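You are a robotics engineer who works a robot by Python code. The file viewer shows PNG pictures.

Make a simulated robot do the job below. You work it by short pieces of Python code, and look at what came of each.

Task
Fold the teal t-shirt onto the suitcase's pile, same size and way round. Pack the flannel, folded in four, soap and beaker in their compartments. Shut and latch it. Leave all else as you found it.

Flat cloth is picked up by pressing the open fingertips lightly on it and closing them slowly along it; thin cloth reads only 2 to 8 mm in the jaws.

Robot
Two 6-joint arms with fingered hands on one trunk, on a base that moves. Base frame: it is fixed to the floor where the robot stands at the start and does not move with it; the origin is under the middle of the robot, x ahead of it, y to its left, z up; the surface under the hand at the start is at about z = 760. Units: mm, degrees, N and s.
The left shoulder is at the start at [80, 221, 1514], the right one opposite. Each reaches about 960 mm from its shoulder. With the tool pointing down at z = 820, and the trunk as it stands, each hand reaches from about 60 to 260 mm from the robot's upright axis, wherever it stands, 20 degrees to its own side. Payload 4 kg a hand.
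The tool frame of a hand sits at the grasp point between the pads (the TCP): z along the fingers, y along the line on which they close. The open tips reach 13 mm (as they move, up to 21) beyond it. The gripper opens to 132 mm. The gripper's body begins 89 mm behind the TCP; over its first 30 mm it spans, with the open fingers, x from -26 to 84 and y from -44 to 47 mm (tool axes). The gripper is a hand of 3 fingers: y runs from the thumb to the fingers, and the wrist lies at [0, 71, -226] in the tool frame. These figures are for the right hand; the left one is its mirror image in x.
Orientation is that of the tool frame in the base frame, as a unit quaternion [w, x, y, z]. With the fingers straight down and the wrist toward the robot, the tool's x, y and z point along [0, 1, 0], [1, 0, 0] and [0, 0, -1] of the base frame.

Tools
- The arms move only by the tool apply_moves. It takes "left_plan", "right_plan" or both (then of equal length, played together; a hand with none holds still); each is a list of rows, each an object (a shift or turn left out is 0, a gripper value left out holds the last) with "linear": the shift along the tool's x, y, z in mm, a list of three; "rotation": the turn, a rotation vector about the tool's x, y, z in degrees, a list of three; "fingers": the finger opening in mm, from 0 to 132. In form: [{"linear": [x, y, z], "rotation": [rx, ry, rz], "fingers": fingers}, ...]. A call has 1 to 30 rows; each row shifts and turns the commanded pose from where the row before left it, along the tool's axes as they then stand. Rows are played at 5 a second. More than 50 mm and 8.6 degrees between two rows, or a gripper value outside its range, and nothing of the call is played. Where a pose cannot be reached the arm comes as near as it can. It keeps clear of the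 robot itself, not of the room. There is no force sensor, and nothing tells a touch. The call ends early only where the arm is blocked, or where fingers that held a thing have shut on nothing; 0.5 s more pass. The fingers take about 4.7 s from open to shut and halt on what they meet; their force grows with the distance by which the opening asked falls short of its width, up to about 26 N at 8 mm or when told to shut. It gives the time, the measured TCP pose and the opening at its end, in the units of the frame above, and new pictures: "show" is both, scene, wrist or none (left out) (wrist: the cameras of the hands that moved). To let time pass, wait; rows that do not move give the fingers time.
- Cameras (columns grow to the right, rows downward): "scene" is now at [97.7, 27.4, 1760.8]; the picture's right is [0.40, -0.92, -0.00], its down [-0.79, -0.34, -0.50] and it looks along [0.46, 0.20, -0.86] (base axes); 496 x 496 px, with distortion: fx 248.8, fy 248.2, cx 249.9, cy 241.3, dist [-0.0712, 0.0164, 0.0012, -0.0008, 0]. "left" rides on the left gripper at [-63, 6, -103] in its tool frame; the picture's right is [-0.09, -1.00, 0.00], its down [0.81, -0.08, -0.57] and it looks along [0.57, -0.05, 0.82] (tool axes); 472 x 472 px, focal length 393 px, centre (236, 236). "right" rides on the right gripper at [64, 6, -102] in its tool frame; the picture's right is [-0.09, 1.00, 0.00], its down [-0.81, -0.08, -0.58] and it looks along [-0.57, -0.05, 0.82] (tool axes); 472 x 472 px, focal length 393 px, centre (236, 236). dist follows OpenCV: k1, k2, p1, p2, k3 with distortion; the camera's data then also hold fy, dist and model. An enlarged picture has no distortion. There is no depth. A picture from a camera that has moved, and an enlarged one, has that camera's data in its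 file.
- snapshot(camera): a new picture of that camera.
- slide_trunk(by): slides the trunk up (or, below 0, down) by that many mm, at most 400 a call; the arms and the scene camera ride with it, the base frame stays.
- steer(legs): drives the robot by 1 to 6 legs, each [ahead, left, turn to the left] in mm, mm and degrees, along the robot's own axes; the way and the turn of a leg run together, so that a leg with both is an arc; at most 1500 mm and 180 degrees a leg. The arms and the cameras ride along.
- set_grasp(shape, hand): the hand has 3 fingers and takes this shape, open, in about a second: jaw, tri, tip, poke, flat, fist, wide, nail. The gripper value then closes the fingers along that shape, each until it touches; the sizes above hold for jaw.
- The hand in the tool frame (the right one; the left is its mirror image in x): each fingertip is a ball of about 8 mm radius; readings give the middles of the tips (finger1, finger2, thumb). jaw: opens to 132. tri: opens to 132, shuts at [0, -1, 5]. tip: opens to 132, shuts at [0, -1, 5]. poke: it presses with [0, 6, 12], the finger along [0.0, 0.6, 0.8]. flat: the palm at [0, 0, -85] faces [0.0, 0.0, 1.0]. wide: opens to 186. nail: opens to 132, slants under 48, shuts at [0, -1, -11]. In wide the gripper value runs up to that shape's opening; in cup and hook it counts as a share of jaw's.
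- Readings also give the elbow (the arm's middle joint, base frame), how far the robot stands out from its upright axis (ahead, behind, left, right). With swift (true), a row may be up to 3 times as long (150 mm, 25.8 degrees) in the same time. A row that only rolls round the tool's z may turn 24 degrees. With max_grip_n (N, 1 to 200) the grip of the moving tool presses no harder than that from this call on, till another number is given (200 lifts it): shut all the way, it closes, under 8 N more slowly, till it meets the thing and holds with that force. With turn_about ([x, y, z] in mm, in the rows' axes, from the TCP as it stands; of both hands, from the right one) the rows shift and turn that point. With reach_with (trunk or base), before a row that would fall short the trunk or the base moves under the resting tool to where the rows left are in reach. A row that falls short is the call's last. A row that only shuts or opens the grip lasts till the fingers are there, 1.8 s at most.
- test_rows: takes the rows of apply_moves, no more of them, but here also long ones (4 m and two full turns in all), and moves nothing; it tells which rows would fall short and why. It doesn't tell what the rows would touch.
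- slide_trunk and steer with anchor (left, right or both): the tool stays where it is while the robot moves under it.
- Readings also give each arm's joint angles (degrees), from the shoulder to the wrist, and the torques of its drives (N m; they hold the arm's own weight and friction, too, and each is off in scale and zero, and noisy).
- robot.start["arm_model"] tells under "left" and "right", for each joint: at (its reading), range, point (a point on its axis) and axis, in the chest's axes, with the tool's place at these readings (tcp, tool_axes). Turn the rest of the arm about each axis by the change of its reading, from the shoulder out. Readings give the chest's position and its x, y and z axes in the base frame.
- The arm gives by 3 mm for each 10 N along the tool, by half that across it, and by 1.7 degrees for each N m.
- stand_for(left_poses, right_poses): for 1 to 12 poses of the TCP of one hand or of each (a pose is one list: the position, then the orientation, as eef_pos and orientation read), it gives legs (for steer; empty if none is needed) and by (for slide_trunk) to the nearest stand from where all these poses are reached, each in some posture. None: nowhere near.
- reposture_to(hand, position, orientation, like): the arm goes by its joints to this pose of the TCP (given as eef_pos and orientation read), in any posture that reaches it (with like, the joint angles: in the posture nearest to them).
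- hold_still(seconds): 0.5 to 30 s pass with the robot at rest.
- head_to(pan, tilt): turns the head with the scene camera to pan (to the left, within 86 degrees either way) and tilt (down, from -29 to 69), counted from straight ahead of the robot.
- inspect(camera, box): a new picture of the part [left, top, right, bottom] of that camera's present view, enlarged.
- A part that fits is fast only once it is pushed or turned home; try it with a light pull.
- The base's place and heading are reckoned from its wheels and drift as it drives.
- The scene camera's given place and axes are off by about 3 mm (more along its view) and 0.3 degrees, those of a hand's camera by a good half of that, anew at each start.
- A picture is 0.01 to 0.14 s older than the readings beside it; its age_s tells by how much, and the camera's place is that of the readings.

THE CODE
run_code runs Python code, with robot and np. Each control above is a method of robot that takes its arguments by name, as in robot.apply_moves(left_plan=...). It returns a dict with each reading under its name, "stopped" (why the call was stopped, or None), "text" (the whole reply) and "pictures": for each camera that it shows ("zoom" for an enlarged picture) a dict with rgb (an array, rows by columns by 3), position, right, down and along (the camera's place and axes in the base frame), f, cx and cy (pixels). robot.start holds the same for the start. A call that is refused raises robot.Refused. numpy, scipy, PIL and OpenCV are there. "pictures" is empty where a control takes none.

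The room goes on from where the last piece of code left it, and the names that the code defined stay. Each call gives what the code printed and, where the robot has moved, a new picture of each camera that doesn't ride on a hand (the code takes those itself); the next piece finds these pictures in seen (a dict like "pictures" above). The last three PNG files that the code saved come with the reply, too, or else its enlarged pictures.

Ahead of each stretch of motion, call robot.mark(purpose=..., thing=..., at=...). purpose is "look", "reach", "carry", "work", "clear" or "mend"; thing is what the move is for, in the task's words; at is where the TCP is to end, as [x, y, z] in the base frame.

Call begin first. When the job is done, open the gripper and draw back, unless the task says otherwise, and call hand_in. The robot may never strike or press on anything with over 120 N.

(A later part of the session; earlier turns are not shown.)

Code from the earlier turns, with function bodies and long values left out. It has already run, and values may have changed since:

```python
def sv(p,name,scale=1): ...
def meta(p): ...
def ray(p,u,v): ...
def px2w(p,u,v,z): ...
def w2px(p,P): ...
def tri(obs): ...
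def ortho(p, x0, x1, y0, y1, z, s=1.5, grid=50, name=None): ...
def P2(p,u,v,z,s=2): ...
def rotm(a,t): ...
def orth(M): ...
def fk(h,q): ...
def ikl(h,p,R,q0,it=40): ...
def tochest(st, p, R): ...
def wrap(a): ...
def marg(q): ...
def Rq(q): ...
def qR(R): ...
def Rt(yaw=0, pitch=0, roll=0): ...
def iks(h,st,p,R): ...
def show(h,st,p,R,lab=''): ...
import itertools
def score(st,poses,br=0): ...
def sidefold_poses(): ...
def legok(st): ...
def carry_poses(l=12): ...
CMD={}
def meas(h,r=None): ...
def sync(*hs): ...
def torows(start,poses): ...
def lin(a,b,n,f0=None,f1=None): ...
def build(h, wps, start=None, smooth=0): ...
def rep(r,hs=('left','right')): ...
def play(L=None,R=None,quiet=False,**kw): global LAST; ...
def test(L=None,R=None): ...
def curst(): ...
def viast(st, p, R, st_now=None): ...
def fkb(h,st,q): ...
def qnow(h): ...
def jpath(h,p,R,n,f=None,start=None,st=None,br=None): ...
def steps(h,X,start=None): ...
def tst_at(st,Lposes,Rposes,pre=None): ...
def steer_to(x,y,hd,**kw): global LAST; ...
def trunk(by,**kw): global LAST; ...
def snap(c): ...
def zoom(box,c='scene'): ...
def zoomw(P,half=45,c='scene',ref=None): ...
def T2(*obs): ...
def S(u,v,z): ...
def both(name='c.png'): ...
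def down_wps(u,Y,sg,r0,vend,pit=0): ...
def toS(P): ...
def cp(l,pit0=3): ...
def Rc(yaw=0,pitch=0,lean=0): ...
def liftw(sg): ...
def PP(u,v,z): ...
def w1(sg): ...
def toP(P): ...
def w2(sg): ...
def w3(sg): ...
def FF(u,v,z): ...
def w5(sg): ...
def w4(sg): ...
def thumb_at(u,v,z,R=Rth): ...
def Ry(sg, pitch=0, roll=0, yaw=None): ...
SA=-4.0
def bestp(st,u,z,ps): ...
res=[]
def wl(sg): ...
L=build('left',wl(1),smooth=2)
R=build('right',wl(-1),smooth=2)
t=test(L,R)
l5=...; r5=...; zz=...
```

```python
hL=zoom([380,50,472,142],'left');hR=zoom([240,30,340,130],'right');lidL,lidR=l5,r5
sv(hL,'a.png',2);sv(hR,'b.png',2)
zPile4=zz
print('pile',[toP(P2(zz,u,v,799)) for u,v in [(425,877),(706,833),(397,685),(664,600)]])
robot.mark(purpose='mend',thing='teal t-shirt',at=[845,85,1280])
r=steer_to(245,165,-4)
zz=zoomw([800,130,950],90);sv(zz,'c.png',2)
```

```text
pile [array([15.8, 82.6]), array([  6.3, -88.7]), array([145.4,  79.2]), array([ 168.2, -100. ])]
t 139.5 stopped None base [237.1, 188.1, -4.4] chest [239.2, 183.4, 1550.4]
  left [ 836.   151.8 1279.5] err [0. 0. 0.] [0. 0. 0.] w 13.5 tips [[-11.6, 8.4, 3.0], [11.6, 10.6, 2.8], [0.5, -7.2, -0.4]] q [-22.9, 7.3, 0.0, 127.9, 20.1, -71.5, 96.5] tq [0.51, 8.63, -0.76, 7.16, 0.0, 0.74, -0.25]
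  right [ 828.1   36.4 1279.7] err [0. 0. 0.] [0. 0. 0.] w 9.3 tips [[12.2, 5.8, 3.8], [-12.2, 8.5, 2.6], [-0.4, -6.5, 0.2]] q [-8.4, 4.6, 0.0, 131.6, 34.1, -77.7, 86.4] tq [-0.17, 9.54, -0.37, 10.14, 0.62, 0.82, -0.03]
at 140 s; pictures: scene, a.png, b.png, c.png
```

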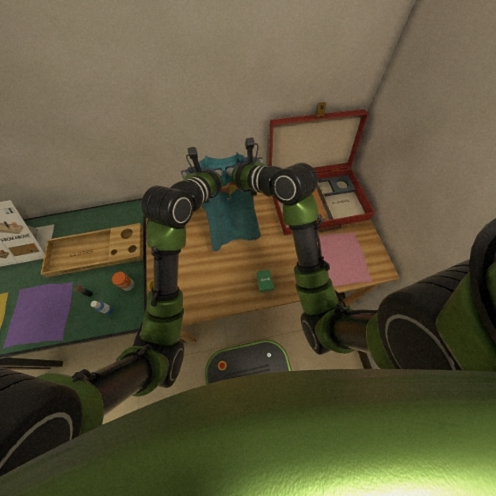

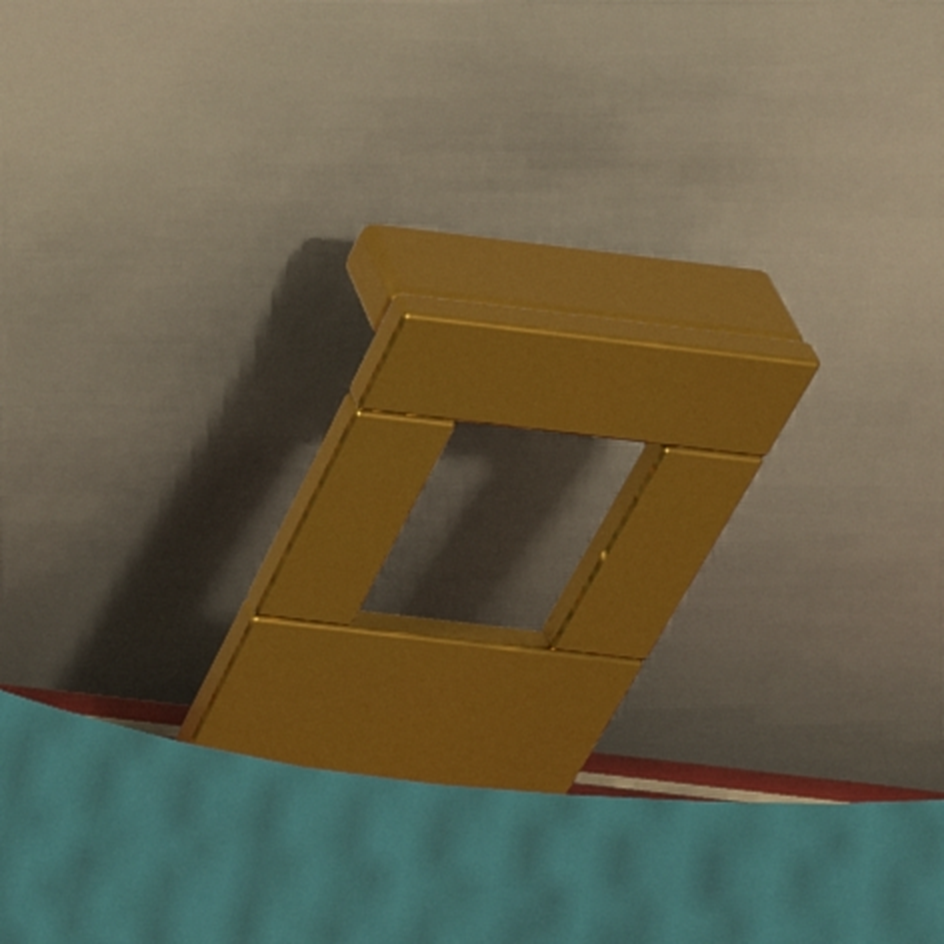

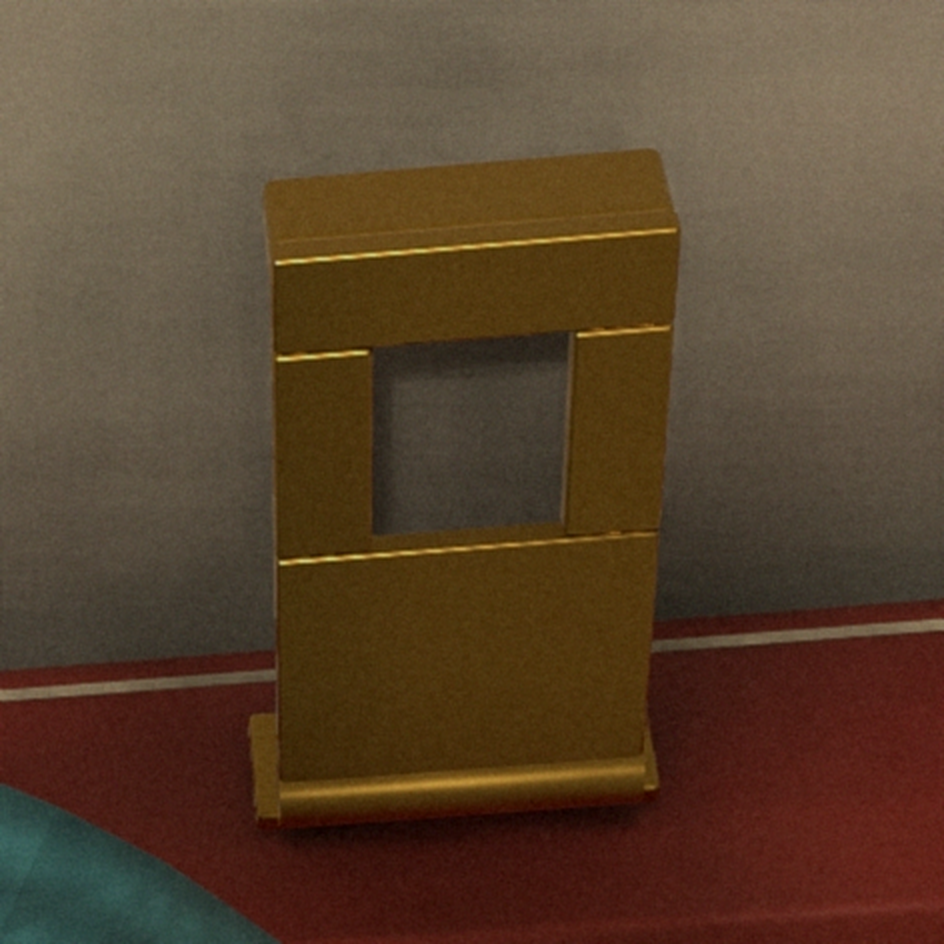

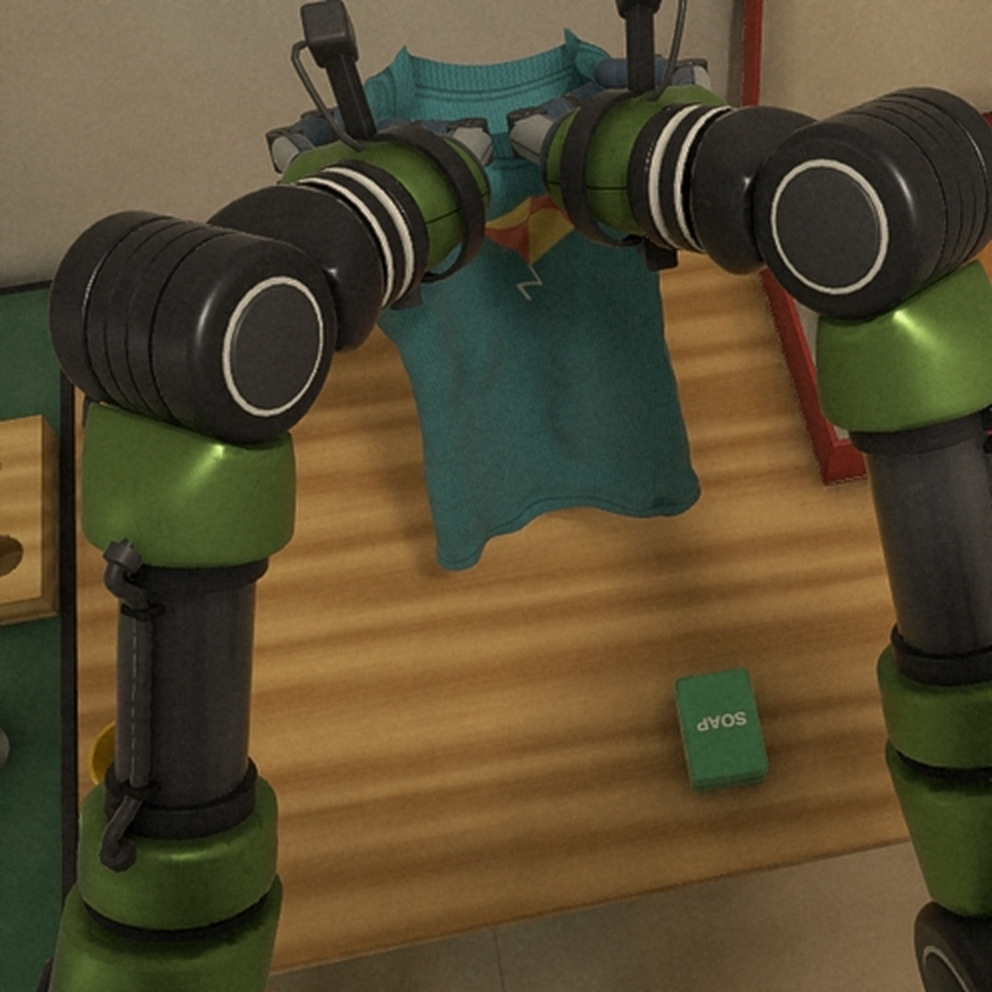

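```python
print('soap',P2(zz,720,725,793),'edge',P2(zz,280,972,760),P2(zz,908,843,760))
SO=np.array([622.,215.]);SA=-4.0
def pagelift_poses():
    P=[]
    for h,u,yaw in (('left',395,90),('right',25,-90)):
        P+=[(h,S(u,-70,776),Rt(yaw+SA)),(h,S(u,90,990),Rt(yaw+SA,10,0 if h=='left' else 20)),(h,S(u,-75,786),Rt(yaw+SA,8 if h=='left' else 0,28))]
    return P
fin=[(h,S(400,sg*57,792),Ry(sg,22,0,SA)) for h,sg in (('left',1),('right',-1))]+[(h,S(230,sg*57,945),Ry(sg,45,0,SA)) for h,sg in (('left',1),('right',-1))]
res=[(round(score(np.array(st),pagelift_poses()+fin),1),st,round(legok(np.array(st)))) for st in itertools.product((360,400,440),(140,170,200),(-8,-14,-20),(1420,1460,1500))]
res.sort(reverse=True);print([x for x in res if x[2]>40][:8])
robot.mark(purpose='mend',thing='teal t-shirt',at=list(S(230,57,945)))
def wl(sg): return [(7,S(-8,sg*57,1200),Ry(sg,78,0,SA),None),(2,S(-25,sg*57,1178),Ry(sg,78,0,SA),None),(2,S(-2,sg*57,1158),Ry(sg,76,0,SA),None),(10,S(230,sg*57,945),Ry(sg,45,0,SA),None)]
L=build('left',wl(1),smooth=1);R=build('right',wl(-1),smooth=1)
print(steps('left',L),steps('right',R))
for h,X in (('left',L),('right',R)): print([round(marg(iks(h,curst(),x[0],x[1])[0])) for x in X])
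t=test(L,R)
```

```text
soap [642.1   6.3 793. ] edge [562.7 373.5 760. ] [ 520.2 -109.2  760. ]
[(np.float64(14.9), (440, 170, -14, 1500), 51), (np.float64(13.9), (440, 140, -14, 1500), 80), (np.float64(13.2), (440, 170, -8, 1460), 41), (np.float64(12.8), (400, 170, -14, 1460), 61), (np.float64(11.8), (400, 200, -20, 1460), 43), (np.float64(11.5), (440, 170, -14, 1460), 51), (np.float64(11.3), (400, 140, -8, 1460), 76), (np.float64(10.8), (440, 140, -8, 1500), 71)]
(np.float64(37.4), np.float64(3.1)) (np.float64(37.5), np.float64(3.1))
[14, 10, 7, 5, 4, 4, 6, 7, 9, 10, 13, 15, 18, 22, 26, 30, 35, 41, 47, 54, 61]
[11, 8, 6, 6, 6, 8, 11, 13, 14, 16, 18, 20, 23, 27, 31, 35, 40, 46, 52, 58, 66]
every row is in reach
left fingertips at the last pose, as now bent (base frame): [[866.0, 265.0, 952.0], [849.0, 267.0, 935.0], [854.0, 250.0, 947.0]]
right fingertips at the last pose, as now bent (base frame): [[857.0, 136.0, 952.0], [840.0, 135.0, 935.0], [847.0, 149.0, 946.0]]
at 140 s; pictures: scene
```

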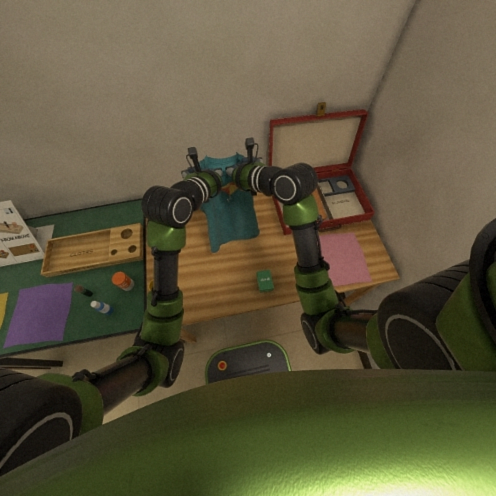

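```python
def wa(sg): return [(8,S(-12,sg*57,1200),Ry(sg,78,0,SA),None),(2,S(-22,sg*57,1186),None,None)]
r=play(build('left',wa(1),smooth=1),build('right',wa(-1),smooth=1))
l5,r5=both('b.png')
def wb(sg): return [(2,S(-4,sg*57,1162),Ry(sg,76,0,SA),None),(11,S(232,sg*57,945),Ry(sg,45,0,SA),None)]
r=play(build('left',wb(1),smooth=1),build('right',wb(-1),smooth=1))
l5,r5=both()
zz=zoomw([740,200,800],60);sv(zz,'a.png',2)
```

```text
t 145.3 stopped None base [237.1, 188.1, -4.4] chest [235.7, 185.1, 1550.4]
  left [ 603.2  274.8 1186.6] err [-0.8  1.4  0.6] [-0.2 -0.1  0.2] w 13.3 tips [[-11.6, 8.4, 3.0], [11.6, 10.6, 2.8], [0.5, -7.2, -0.4]] q [-30.8, -52.0, 0.0, 138.9, 56.1, -10.8, 40.7] tq [1.0, -6.19, -0.51, 8.56, -0.05, 0.41, -0.28]
  right [ 595.2  160.4 1186.2] err [-0.9  0.7  0.2] [-0.  -0.1  0. ] w 9.1 tips [[12.2, 6.1, 2.3], [-12.2, 8.5, 2.6], [-0.4, -6.5, 0.2]] q [-68.4, -34.4, 0.0, 132.9, -57.8, -32.3, 155.6] tq [0.11, -1.18, -0.31, 11.43, -0.64, 0.61, -0.1]
t 149.9 stopped None base [237.1, 188.1, -4.4] chest [237.6, 184.9, 1550.5]
  left [856.6 256.4 946.6] err [-0.8  0.7  1.6] [ 0.1 -0.1 -0.1] w 13.3 tips [[-11.6, 8.4, 3.0], [11.6, 10.6, 2.8], [0.5, -7.2, -0.4]] q [-4.9, -0.4, 0.0, 85.2, 50.5, -49.6, 56.4] tq [0.88, 8.32, -0.65, 7.81, 0.57, 0.29, -0.28]
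  right [849.3 142.5 945.7] err [-0.2  0.5  0.7] [0. 0. 0.] w 8.9 tips [[12.1, 4.8, 3.2], [-12.2, 8.5, 2.6], [-0.4, -6.5, 0.2]] q [-22.4, 4.8, 0.0, 79.0, 40.7, -37.2, 72.3] tq [0.11, 11.79, -0.28, 11.19, 0.69, 0.55, -0.07]
at 151 s; pictures: scene, b.png, c.png, a.png
```

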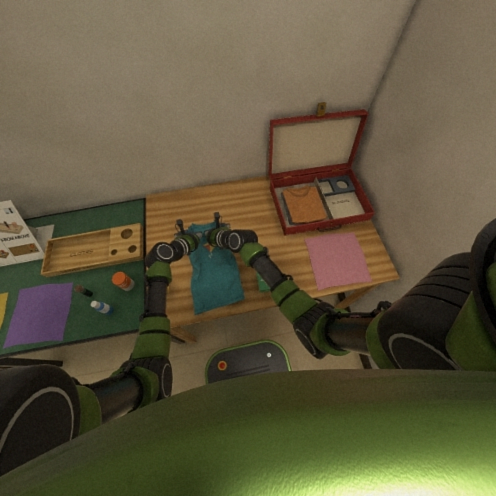

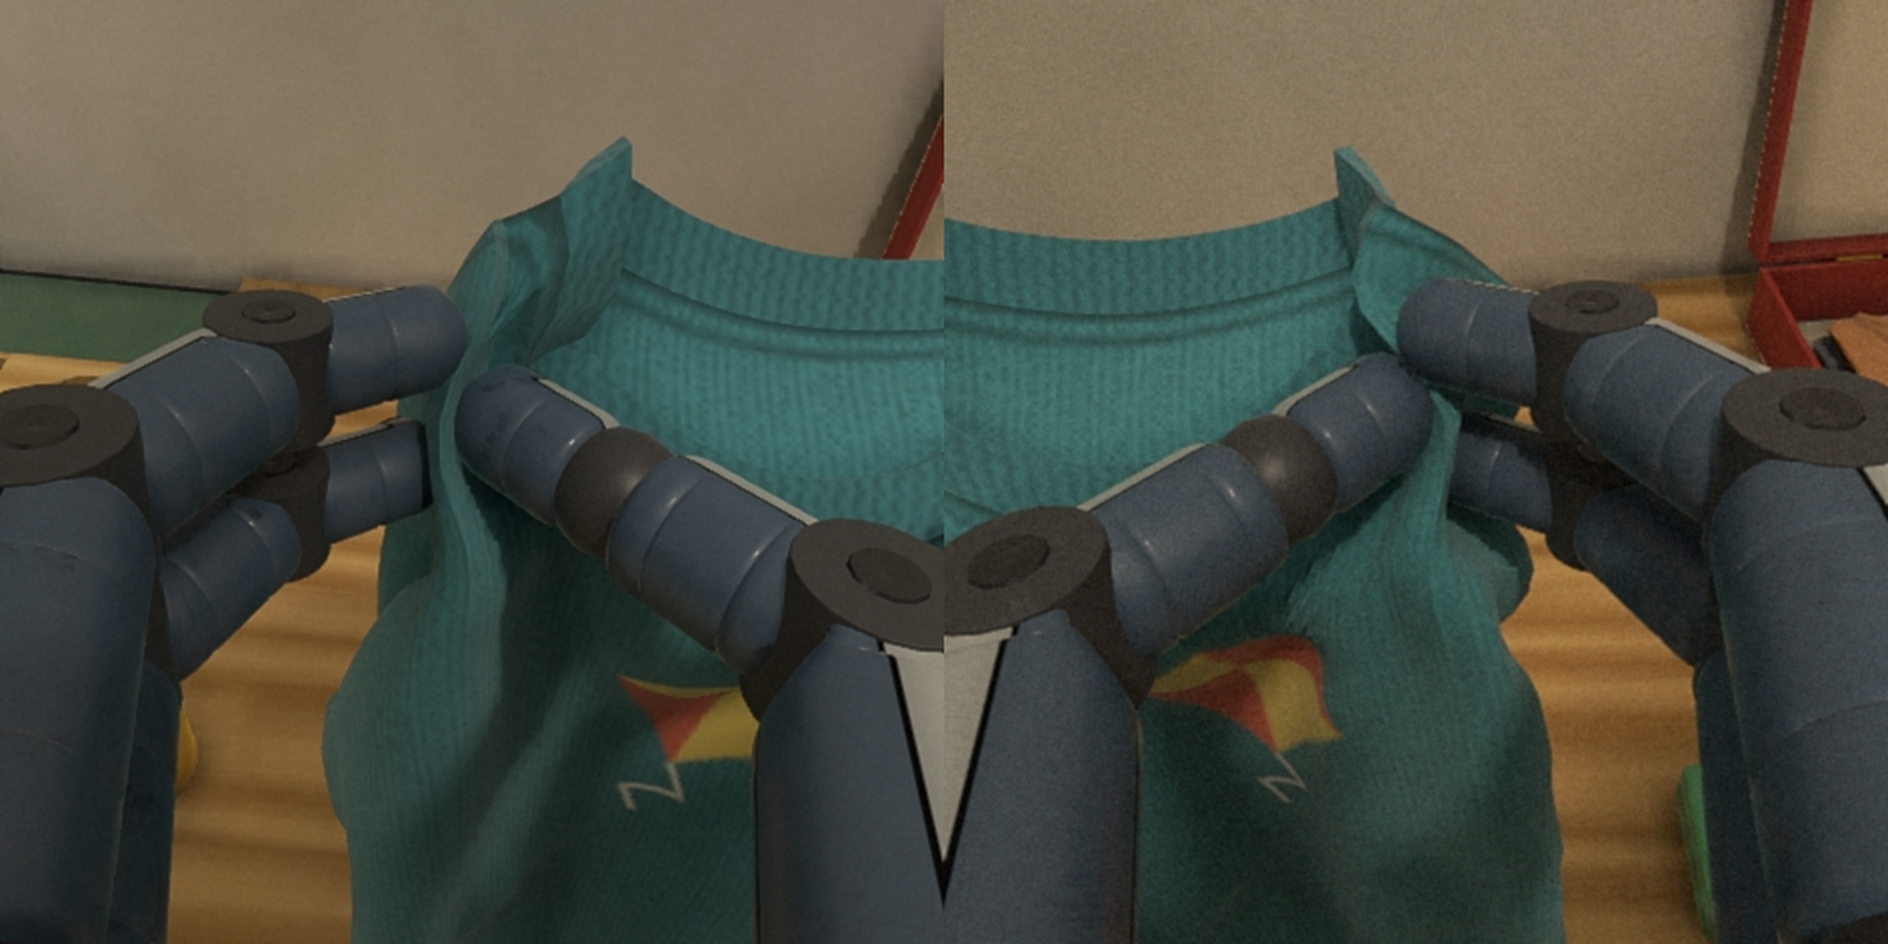

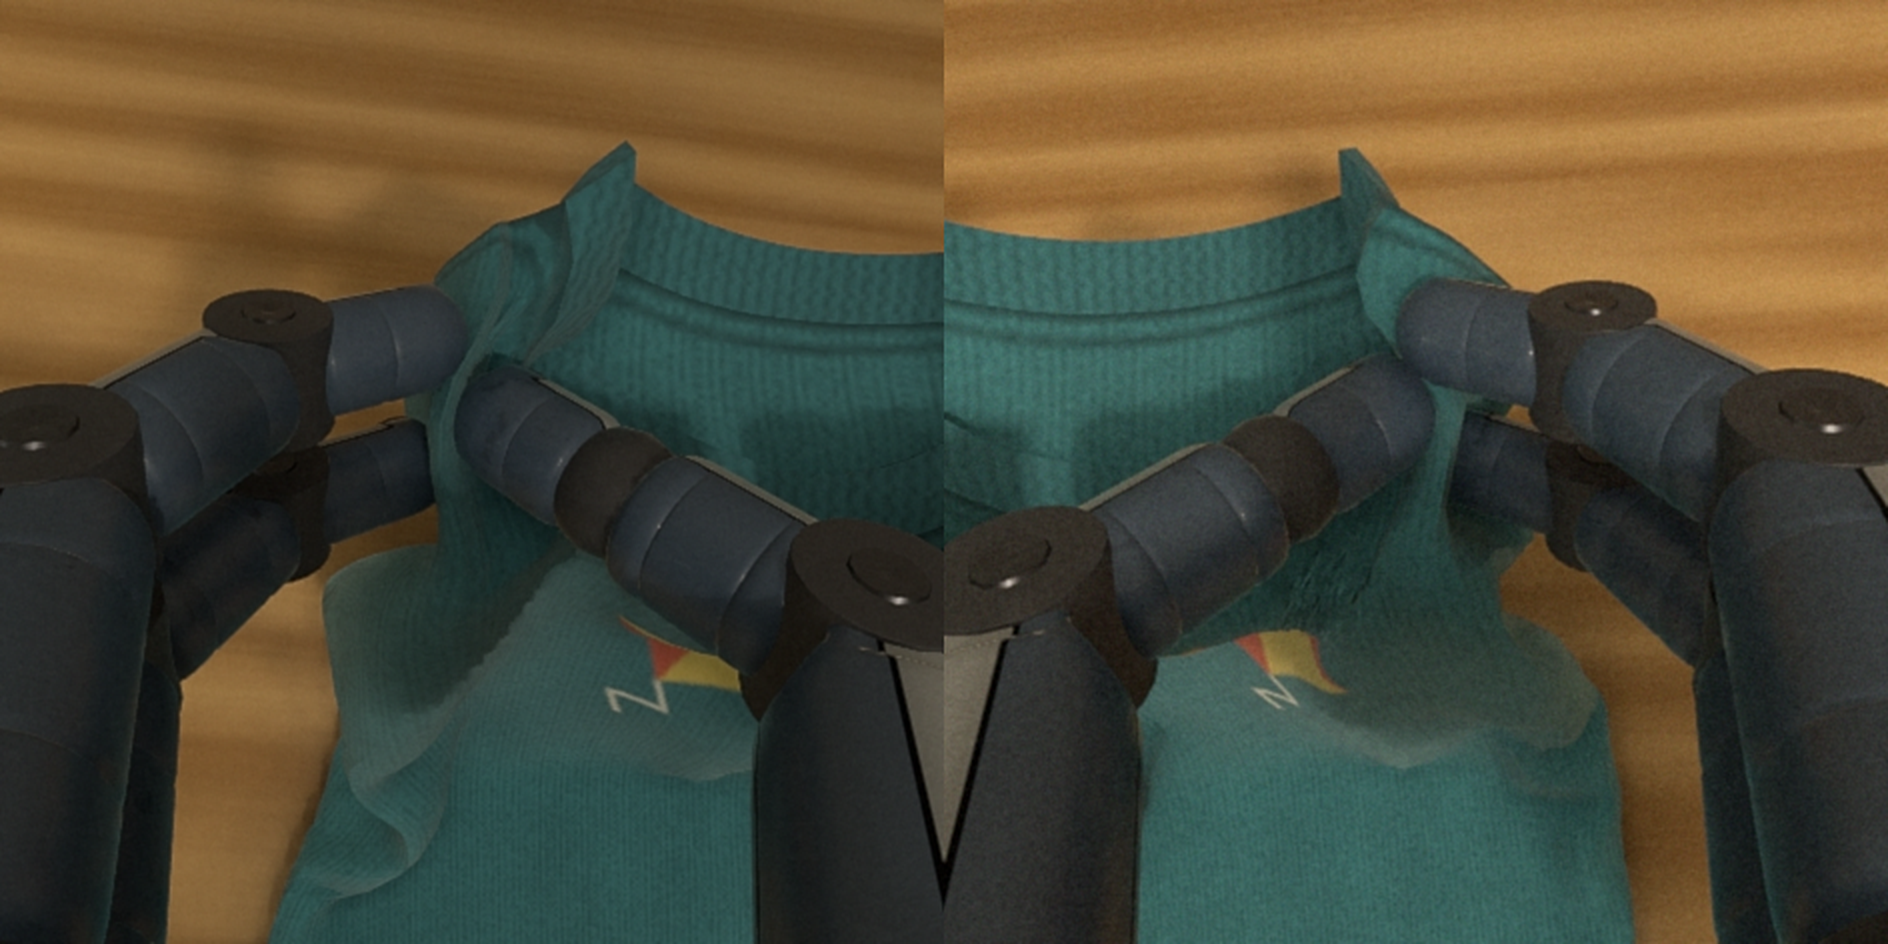

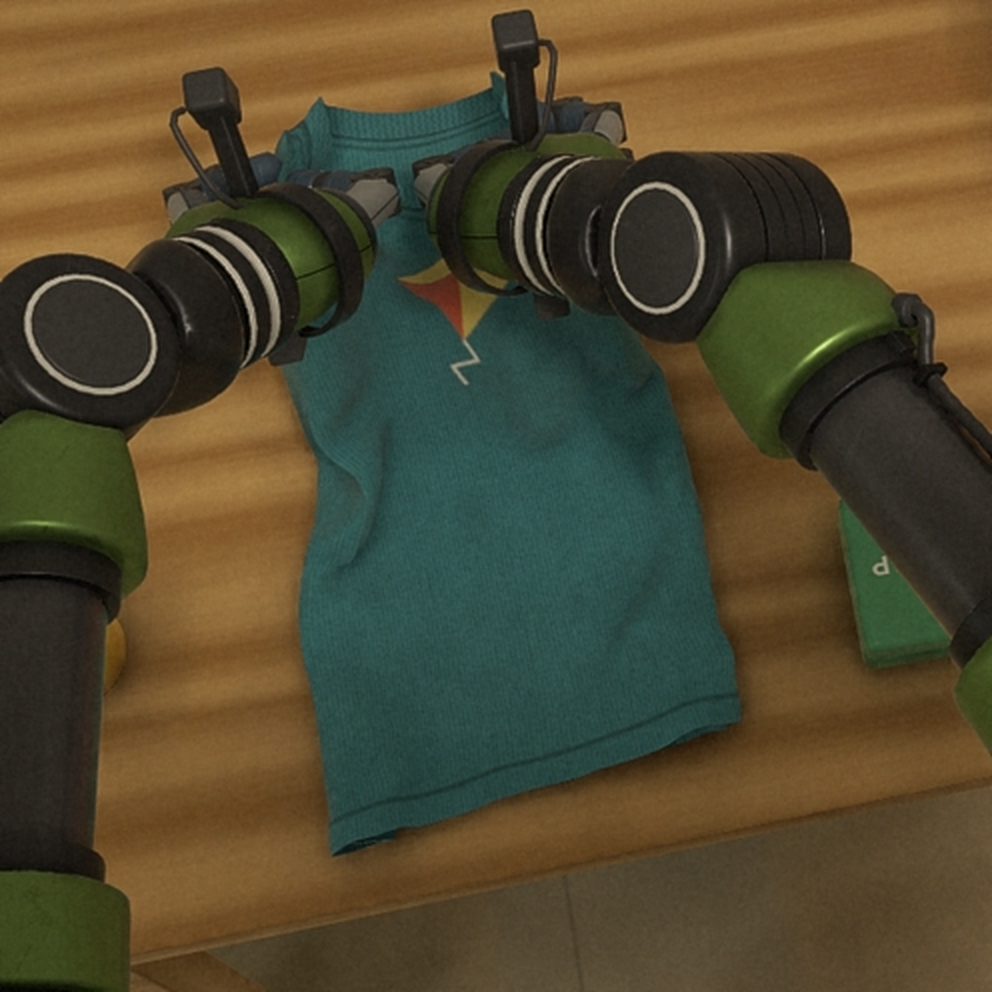

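```python
keep=dict(CMD)
r=steer_to(400,168,-14,anchor='both')
r=trunk(-88,anchor='both')
print(keep['left'][0],keep['right'][0])
def wc(sg): return [(6,S(365,sg*57,825),Ry(sg,30,0,SA),None),(3,S(412,sg*57,790),Ry(sg,20,0,SA),None)]
L=build('left',wc(1),smooth=1);R=build('right',wc(-1),smooth=1)
t=test(L,R)
if 'every row' in t['text']:
    r=play(L,R)
    l5,r5=both()
    zz=zoomw([820,200,770],75);sv(zz,'a.png',2)
```

```text
t 155.0 stopped None base [398.1, 165.9, -14.2] chest [398.9, 165.9, 1550.5]
  left [857.3 257.3 945.9] err [0. 0. 0.] [0. 0. 0.] w 13.3 tips [[-11.6, 8.4, 3.0], [11.6, 10.6, 2.8], [0.5, -7.2, -0.4]] q [7.3, -29.9, 0.0, 109.3, 55.3, -48.8, 48.8] tq [0.28, -1.78, -0.84, 7.48, 0.5, 0.25, -0.2]
  right [848.9 144.  945.4] err [0. 0. 0.] [0. 0. 0.] w 8.9 tips [[12.1, 4.8, 3.2], [-12.2, 8.5, 2.6], [-0.4, -6.5, 0.2]] q [-44.3, -10.8, 0.0, 95.5, 25.9, -31.2, 91.7] tq [-0.43, 5.78, -0.01, 11.69, 0.42, 0.74, -0.04]
t 156.9 stopped None base [398.0, 165.9, -14.2] chest [399.1, 165.9, 1464.4]
  left [857.2 257.6 946.9] err [0. 0. 0.] [0. 0. 0.] w 13.3 tips [[-11.6, 8.4, 3.0], [11.6, 10.6, 2.8], [0.5, -7.2, -0.4]] q [7.4, -32.4, 0.0, 125.3, 47.3, -57.4, 62.0] tq [0.56, -2.41, -0.96, 8.05, 0.5, 0.36, -0.18]
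  right [848.8 144.3 946.4] err [0. 0. 0.] [0. 0. 0.] w 8.9 tips [[12.1, 4.8, 3.2], [-12.2, 8.5, 2.6], [-0.4, -6.5, 0.2]] q [-44.3, -11.9, 0.0, 111.0, 18.8, -44.6, 100.6] tq [0.03, 6.2, -0.15, 10.93, 0.31, 0.79, -0.05]
[857.4 255.7 945. ] [849.5 142.  945. ]
every row is in reach
left fingertips at the last pose, as now bent (base frame): [[1050.0, 251.0, 790.0], [1027.0, 254.0, 782.0], [1036.0, 236.0, 790.0]]
right fingertips at the last pose, as now bent (base frame): [[1041.0, 122.0, 791.0], [1018.0, 122.0, 783.0], [1029.0, 135.0, 790.0]]
t 160.2 stopped None base [398.0, 165.9, -14.2] chest [401.9, 166.0, 1462.7]
  left [1037.6  243.5  788.9] err [ 0.6  0.4 -1.1] [0.  0.1 0. ] w 13.3 tips [[-11.6, 8.4, 3.0], [11.6, 10.6, 2.8], [0.5, -7.2, -0.4]] q [8.6, 10.5, 0.0, 69.2, 43.9, -66.1, 70.6] tq [0.88, 10.72, -0.7, 7.01, 0.59, 0.12, -0.2]
  right [1029.3  129.1  789.2] err [ 0.3 -0.3 -0.8] [ 0.3 -0.1 -0.1] w 8.7 tips [[11.5, 5.2, 3.4], [-12.2, 8.5, 2.6], [-0.4, -6.5, 0.2]] q [-28.2, 33.7, 0.0, 33.2, 47.8, -45.8, 72.8] tq [-0.3, 18.56, -0.07, 9.59, 0.59, 0.17, 0.15]
at 160 s; pictures: scene, c.png, a.png
```

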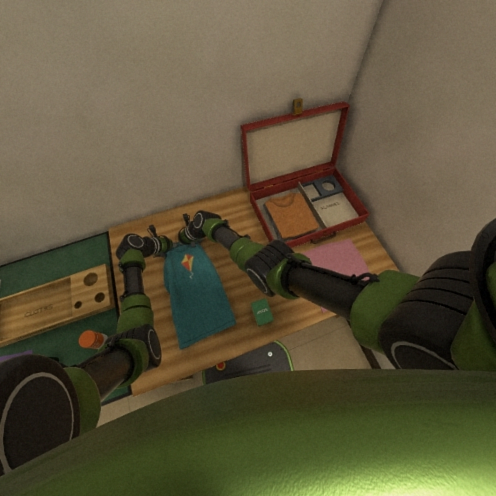

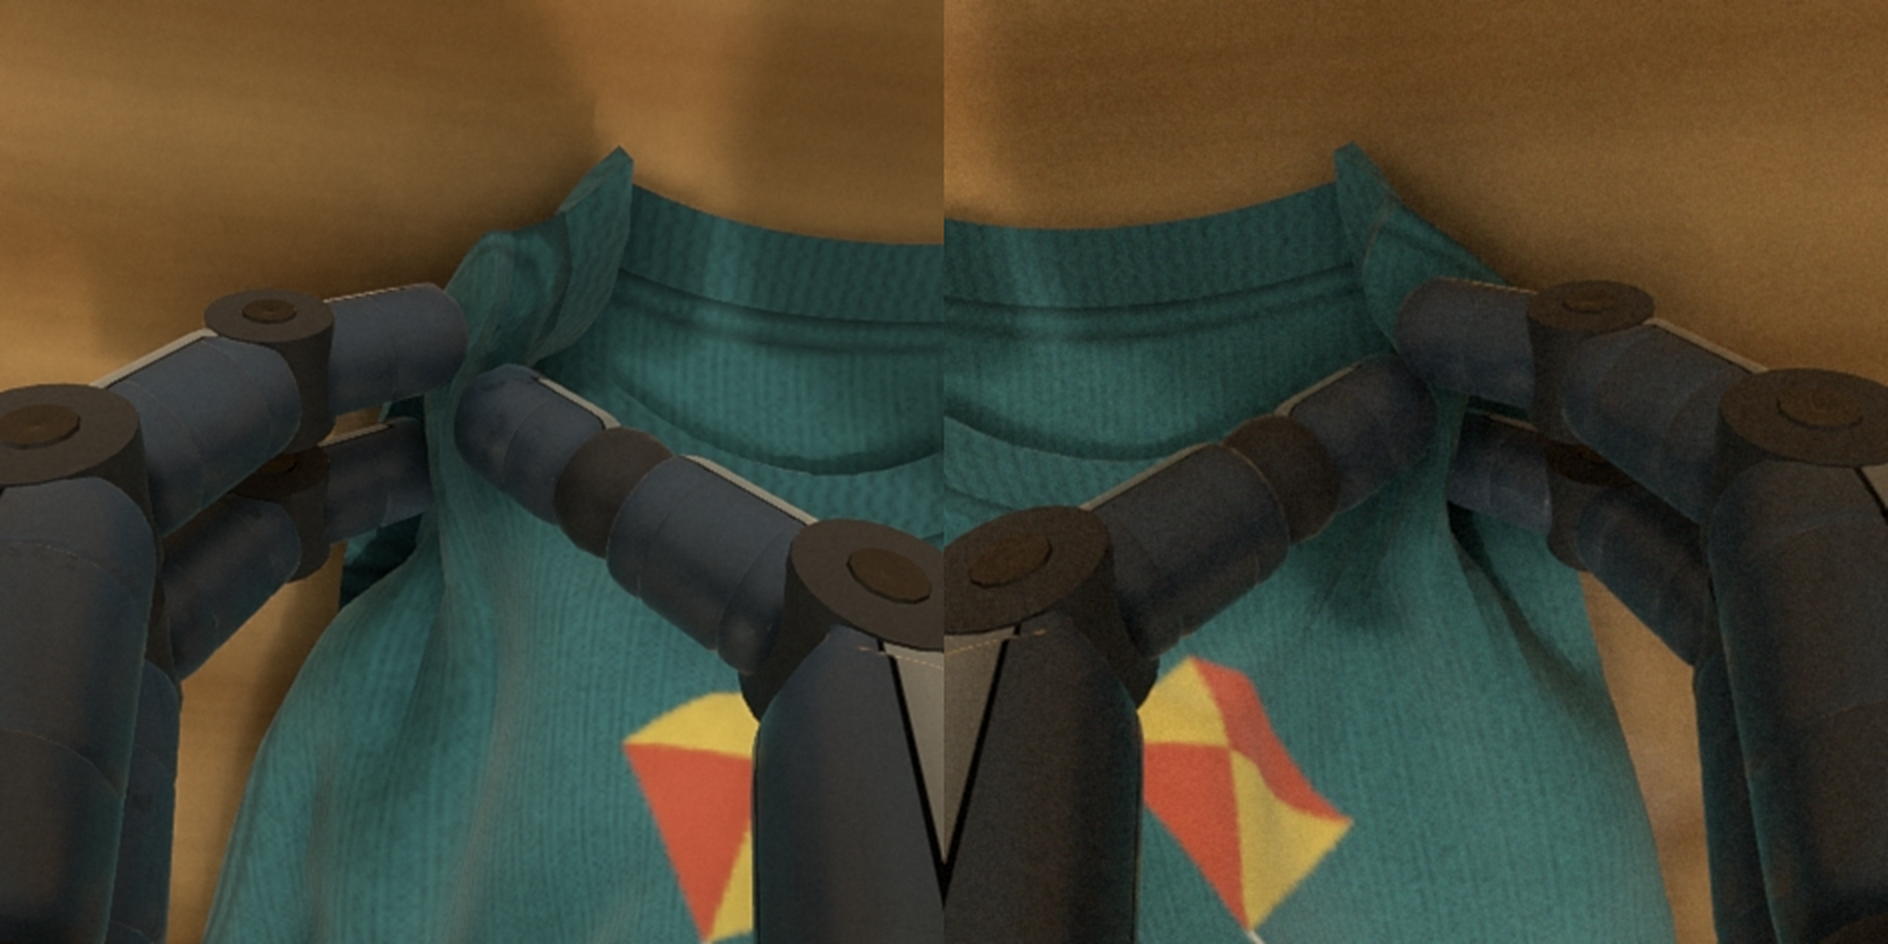

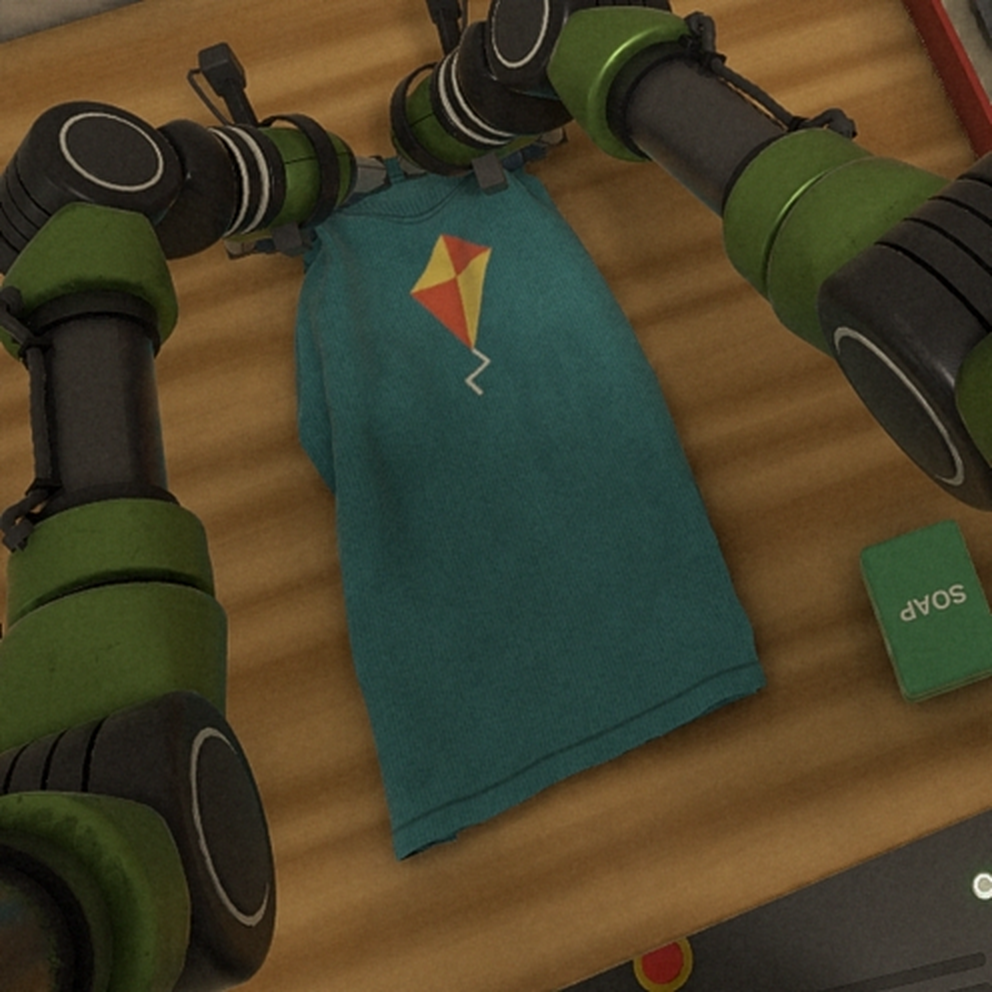

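```python
robot.mark(purpose='mend',thing='teal t-shirt',at=list(S(395,-60,865)))
L=build('left',[(4,S(412,71,790),None,30),(3,S(405,74,845),None,36),(5,S(400,40,875),Ry(1,12,0,SA),None),(5,S(395,-55,865),Ry(1,8,0,SA),None)])
R=build('right',[(4,S(412,-71,790),None,30),(3,S(400,-76,845),None,36),(5,S(215,-100,885),Ry(-1,12,0,SA),None),(5,S(35,-85,865),Ry(-1,0,0,SA),None)])
t=test(L,R)
if 'every row' in t['text']:
    r=play(L,R)
    l5,r5=both()
    zz=zoomw([820,200,770],75);ortho(zz,550,1120,0,400,766,s=1.7,name='a.png')
    sv(zoomw(S(0,0,765),36),'b.png',2)
```

```text
every row is in reach
left fingertips at the last pose, as now bent (base frame): [[1025.0, 141.0, 863.0], [1001.0, 144.0, 860.0], [1012.0, 126.0, 865.0]]
right fingertips at the last pose, as now bent (base frame): [[662.0, 122.0, 861.0], [638.0, 120.0, 861.0], [651.0, 133.0, 864.0]]
t 164.6 stopped None base [398.0, 165.9, -14.2] chest [400.4, 165.1, 1462.7]
  left [1012.3  132.2  864.2] err [ 0.1 -0.4 -0.8] [ 0.  -0.1  0.3] w 35.5 tips [[-11.7, 25.9, 3.8], [12.6, 25.5, 5.4], [-0.1, -26.5, 4.1]] q [-4.8, 15.4, 0.0, 77.1, 37.6, -76.1, 98.3] tq [0.99, 11.71, -0.69, 7.72, 0.55, 0.06, -0.17]
  right [650.6 126.5 864.9] err [-0.4 -1.3 -0.1] [-0.  -0.1 -0.1] w 36.7 tips [[11.5, 26.3, 4.6], [-11.1, 26.6, 4.8], [-0.3, -27.5, 4.3]] q [-43.4, -19.6, 0.0, 115.0, 33.9, -73.5, 119.9] tq [-1.23, 3.05, -0.07, 10.53, 0.83, 0.43, 0.13]
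at 165 s; pictures: scene, c.png, a.png, b.png
```

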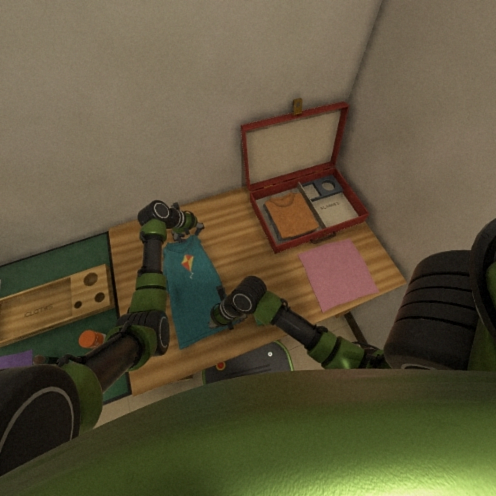

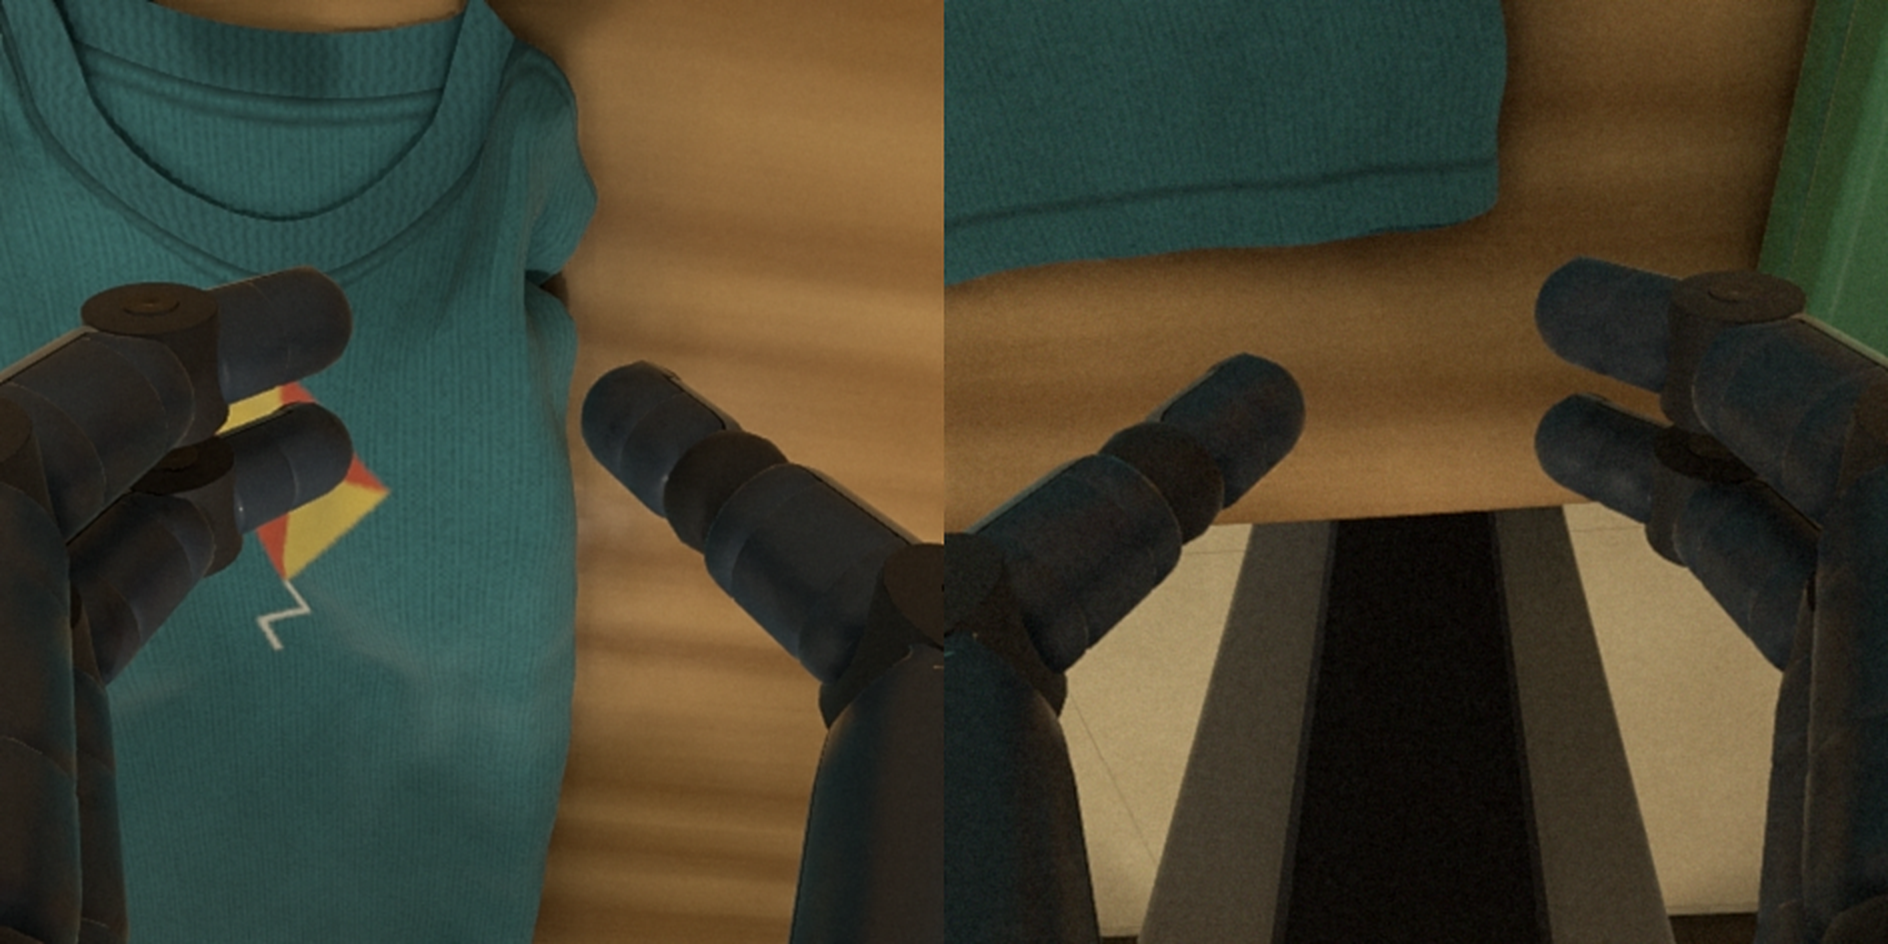

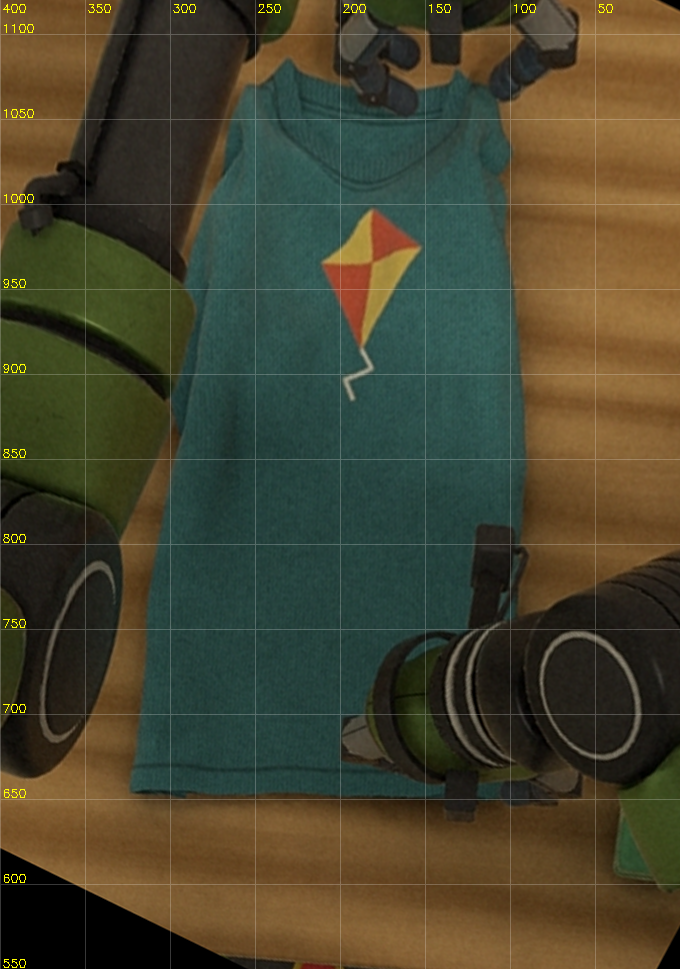

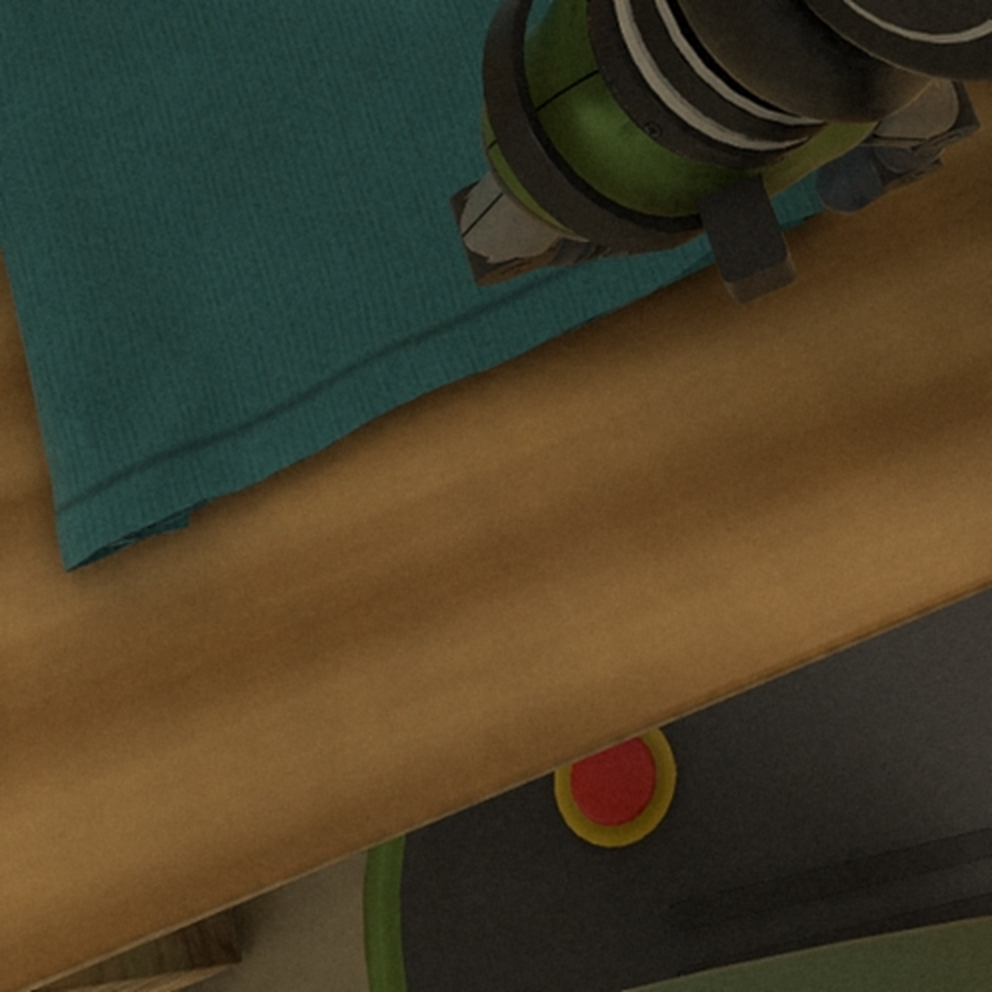

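```python
SO=np.array([651.,196.]);SA=-2.1;YL,YR=90+SA,-90+SA
print('near edge',toS(P2(r5,1497-944,205,767)),toS(P2(r5,1505-944,60,767)),'far',toS(P2(l5,596,205,770)),toS(P2(l5,572,85,770)),toS(P2(l5,575,330,768)),'collar',toS(P2(l5,470,5,770)))
UF,UN=388,26
Lp=[(3,S(UF,-57,800),Rt(YL,3),24),(2,S(UF,-57,784),None,None),(2,S(UF,-57,776),None,None)]
Rp_=[(3,S(UN,-67,800),Rt(YR),28),(2,S(UN,-67,782),None,None),(2,S(UN,-67,775),None,None)]
L=build('left',Lp);R=build('right',Rp_)
def bestR(h,p,yaw):
    b=[]
    for pt in range(-10,61,10):
        for ro in range(-30,31,10):
            b.append((round(score(curst(),[(h,p,Rt(yaw,pt,ro))]),1),pt,ro))
    b.sort(reverse=True);return b[:5]
for v,z in ((-80,1120),(0,1020),(85,930)):
    print(v,z,bestR('left',S(UF,v,z),YL),bestR('right',S(UN,v,z),YR))
for st in [curst()]:
    Lh=build('left',[(2,S(UF,-80,1120),Rt(YL,30,0),None),(2,S(UF,90,930),Rt(YL,12,-10),None),(2,S(UF,-75,786),Rt(YL,10,28),None)],start=L[-1][:2])
    Rh=build('right',[(2,S(UN,-80,1120),Rt(YR,25,15),None),(2,S(UN,90,930),Rt(YR,5,25),None),(2,S(UN,-75,786),Rt(YR,0,28),None)],start=R[-1][:2])
    test(L+Lh,R+Rh)
```

```text
near edge [  6.4 -90.8] [ 38.5 -94.9] far [384.5 -81.6] [410.9 -72.3] [351.6 -80.6] collar [425.5 -47.4]
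-80 1120 [(np.float64(35.3), 20, -30), (np.float64(32.7), 30, -30), (np.float64(32.1), 60, 30), (np.float64(31.8), 30, -20), (np.float64(31.6), 50, 20)] [(np.float64(8.7), -10, 30), (np.float64(4.7), 0, 30), (np.float64(4.4), -10, 20), (np.float64(2.4), 0, 20), (np.float64(2.2), 60, 30)]
0 1020 [(np.float64(42.4), 30, -30), (np.float64(40.7), 60, -30), (np.float64(39.8), 40, -30), (np.float64(39.5), 30, -20), (np.float64(39.2), 50, -30)] [(np.float64(24.6), -10, 30), (np.float64(23.8), 60, 30), (np.float64(22.6), -10, 20), (np.float64(21.6), 40, -30), (np.float64(19.2), 0, 30)]
85 930 [(np.float64(57.2), 60, -30), (np.float64(53.7), 50, -30), (np.float64(53.1), 60, -20), (np.float64(50.8), 50, -20), (np.float64(49.8), 60, -10)] [(np.float64(43.4), -10, 30), (np.float64(41.5), -10, 20), (np.float64(38.1), 0, 30), (np.float64(36.7), -10, 10), (np.float64(36.4), 0, 10)]
right hand would fall short: row 9, 10 (row 9: joint 3 at its end (1 is at the shoulder); short by 59.0 mm and 5.0 degrees; another posture of the arm reaches the last pose; with reach_with the robot looks for a place from which the rows are in reach)
left fingertips at the last pose, as now bent (base frame): [[1050.0, 131.0, 795.0], [1026.0, 134.0, 792.0], [1036.0, 85.0, 769.0]]
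right fingertips at the last pose, as now bent (base frame): [[685.0, 99.0, 768.0], [661.0, 100.0, 769.0], [675.0, 146.0, 794.0]]
at 165 s; pictures: scene
```

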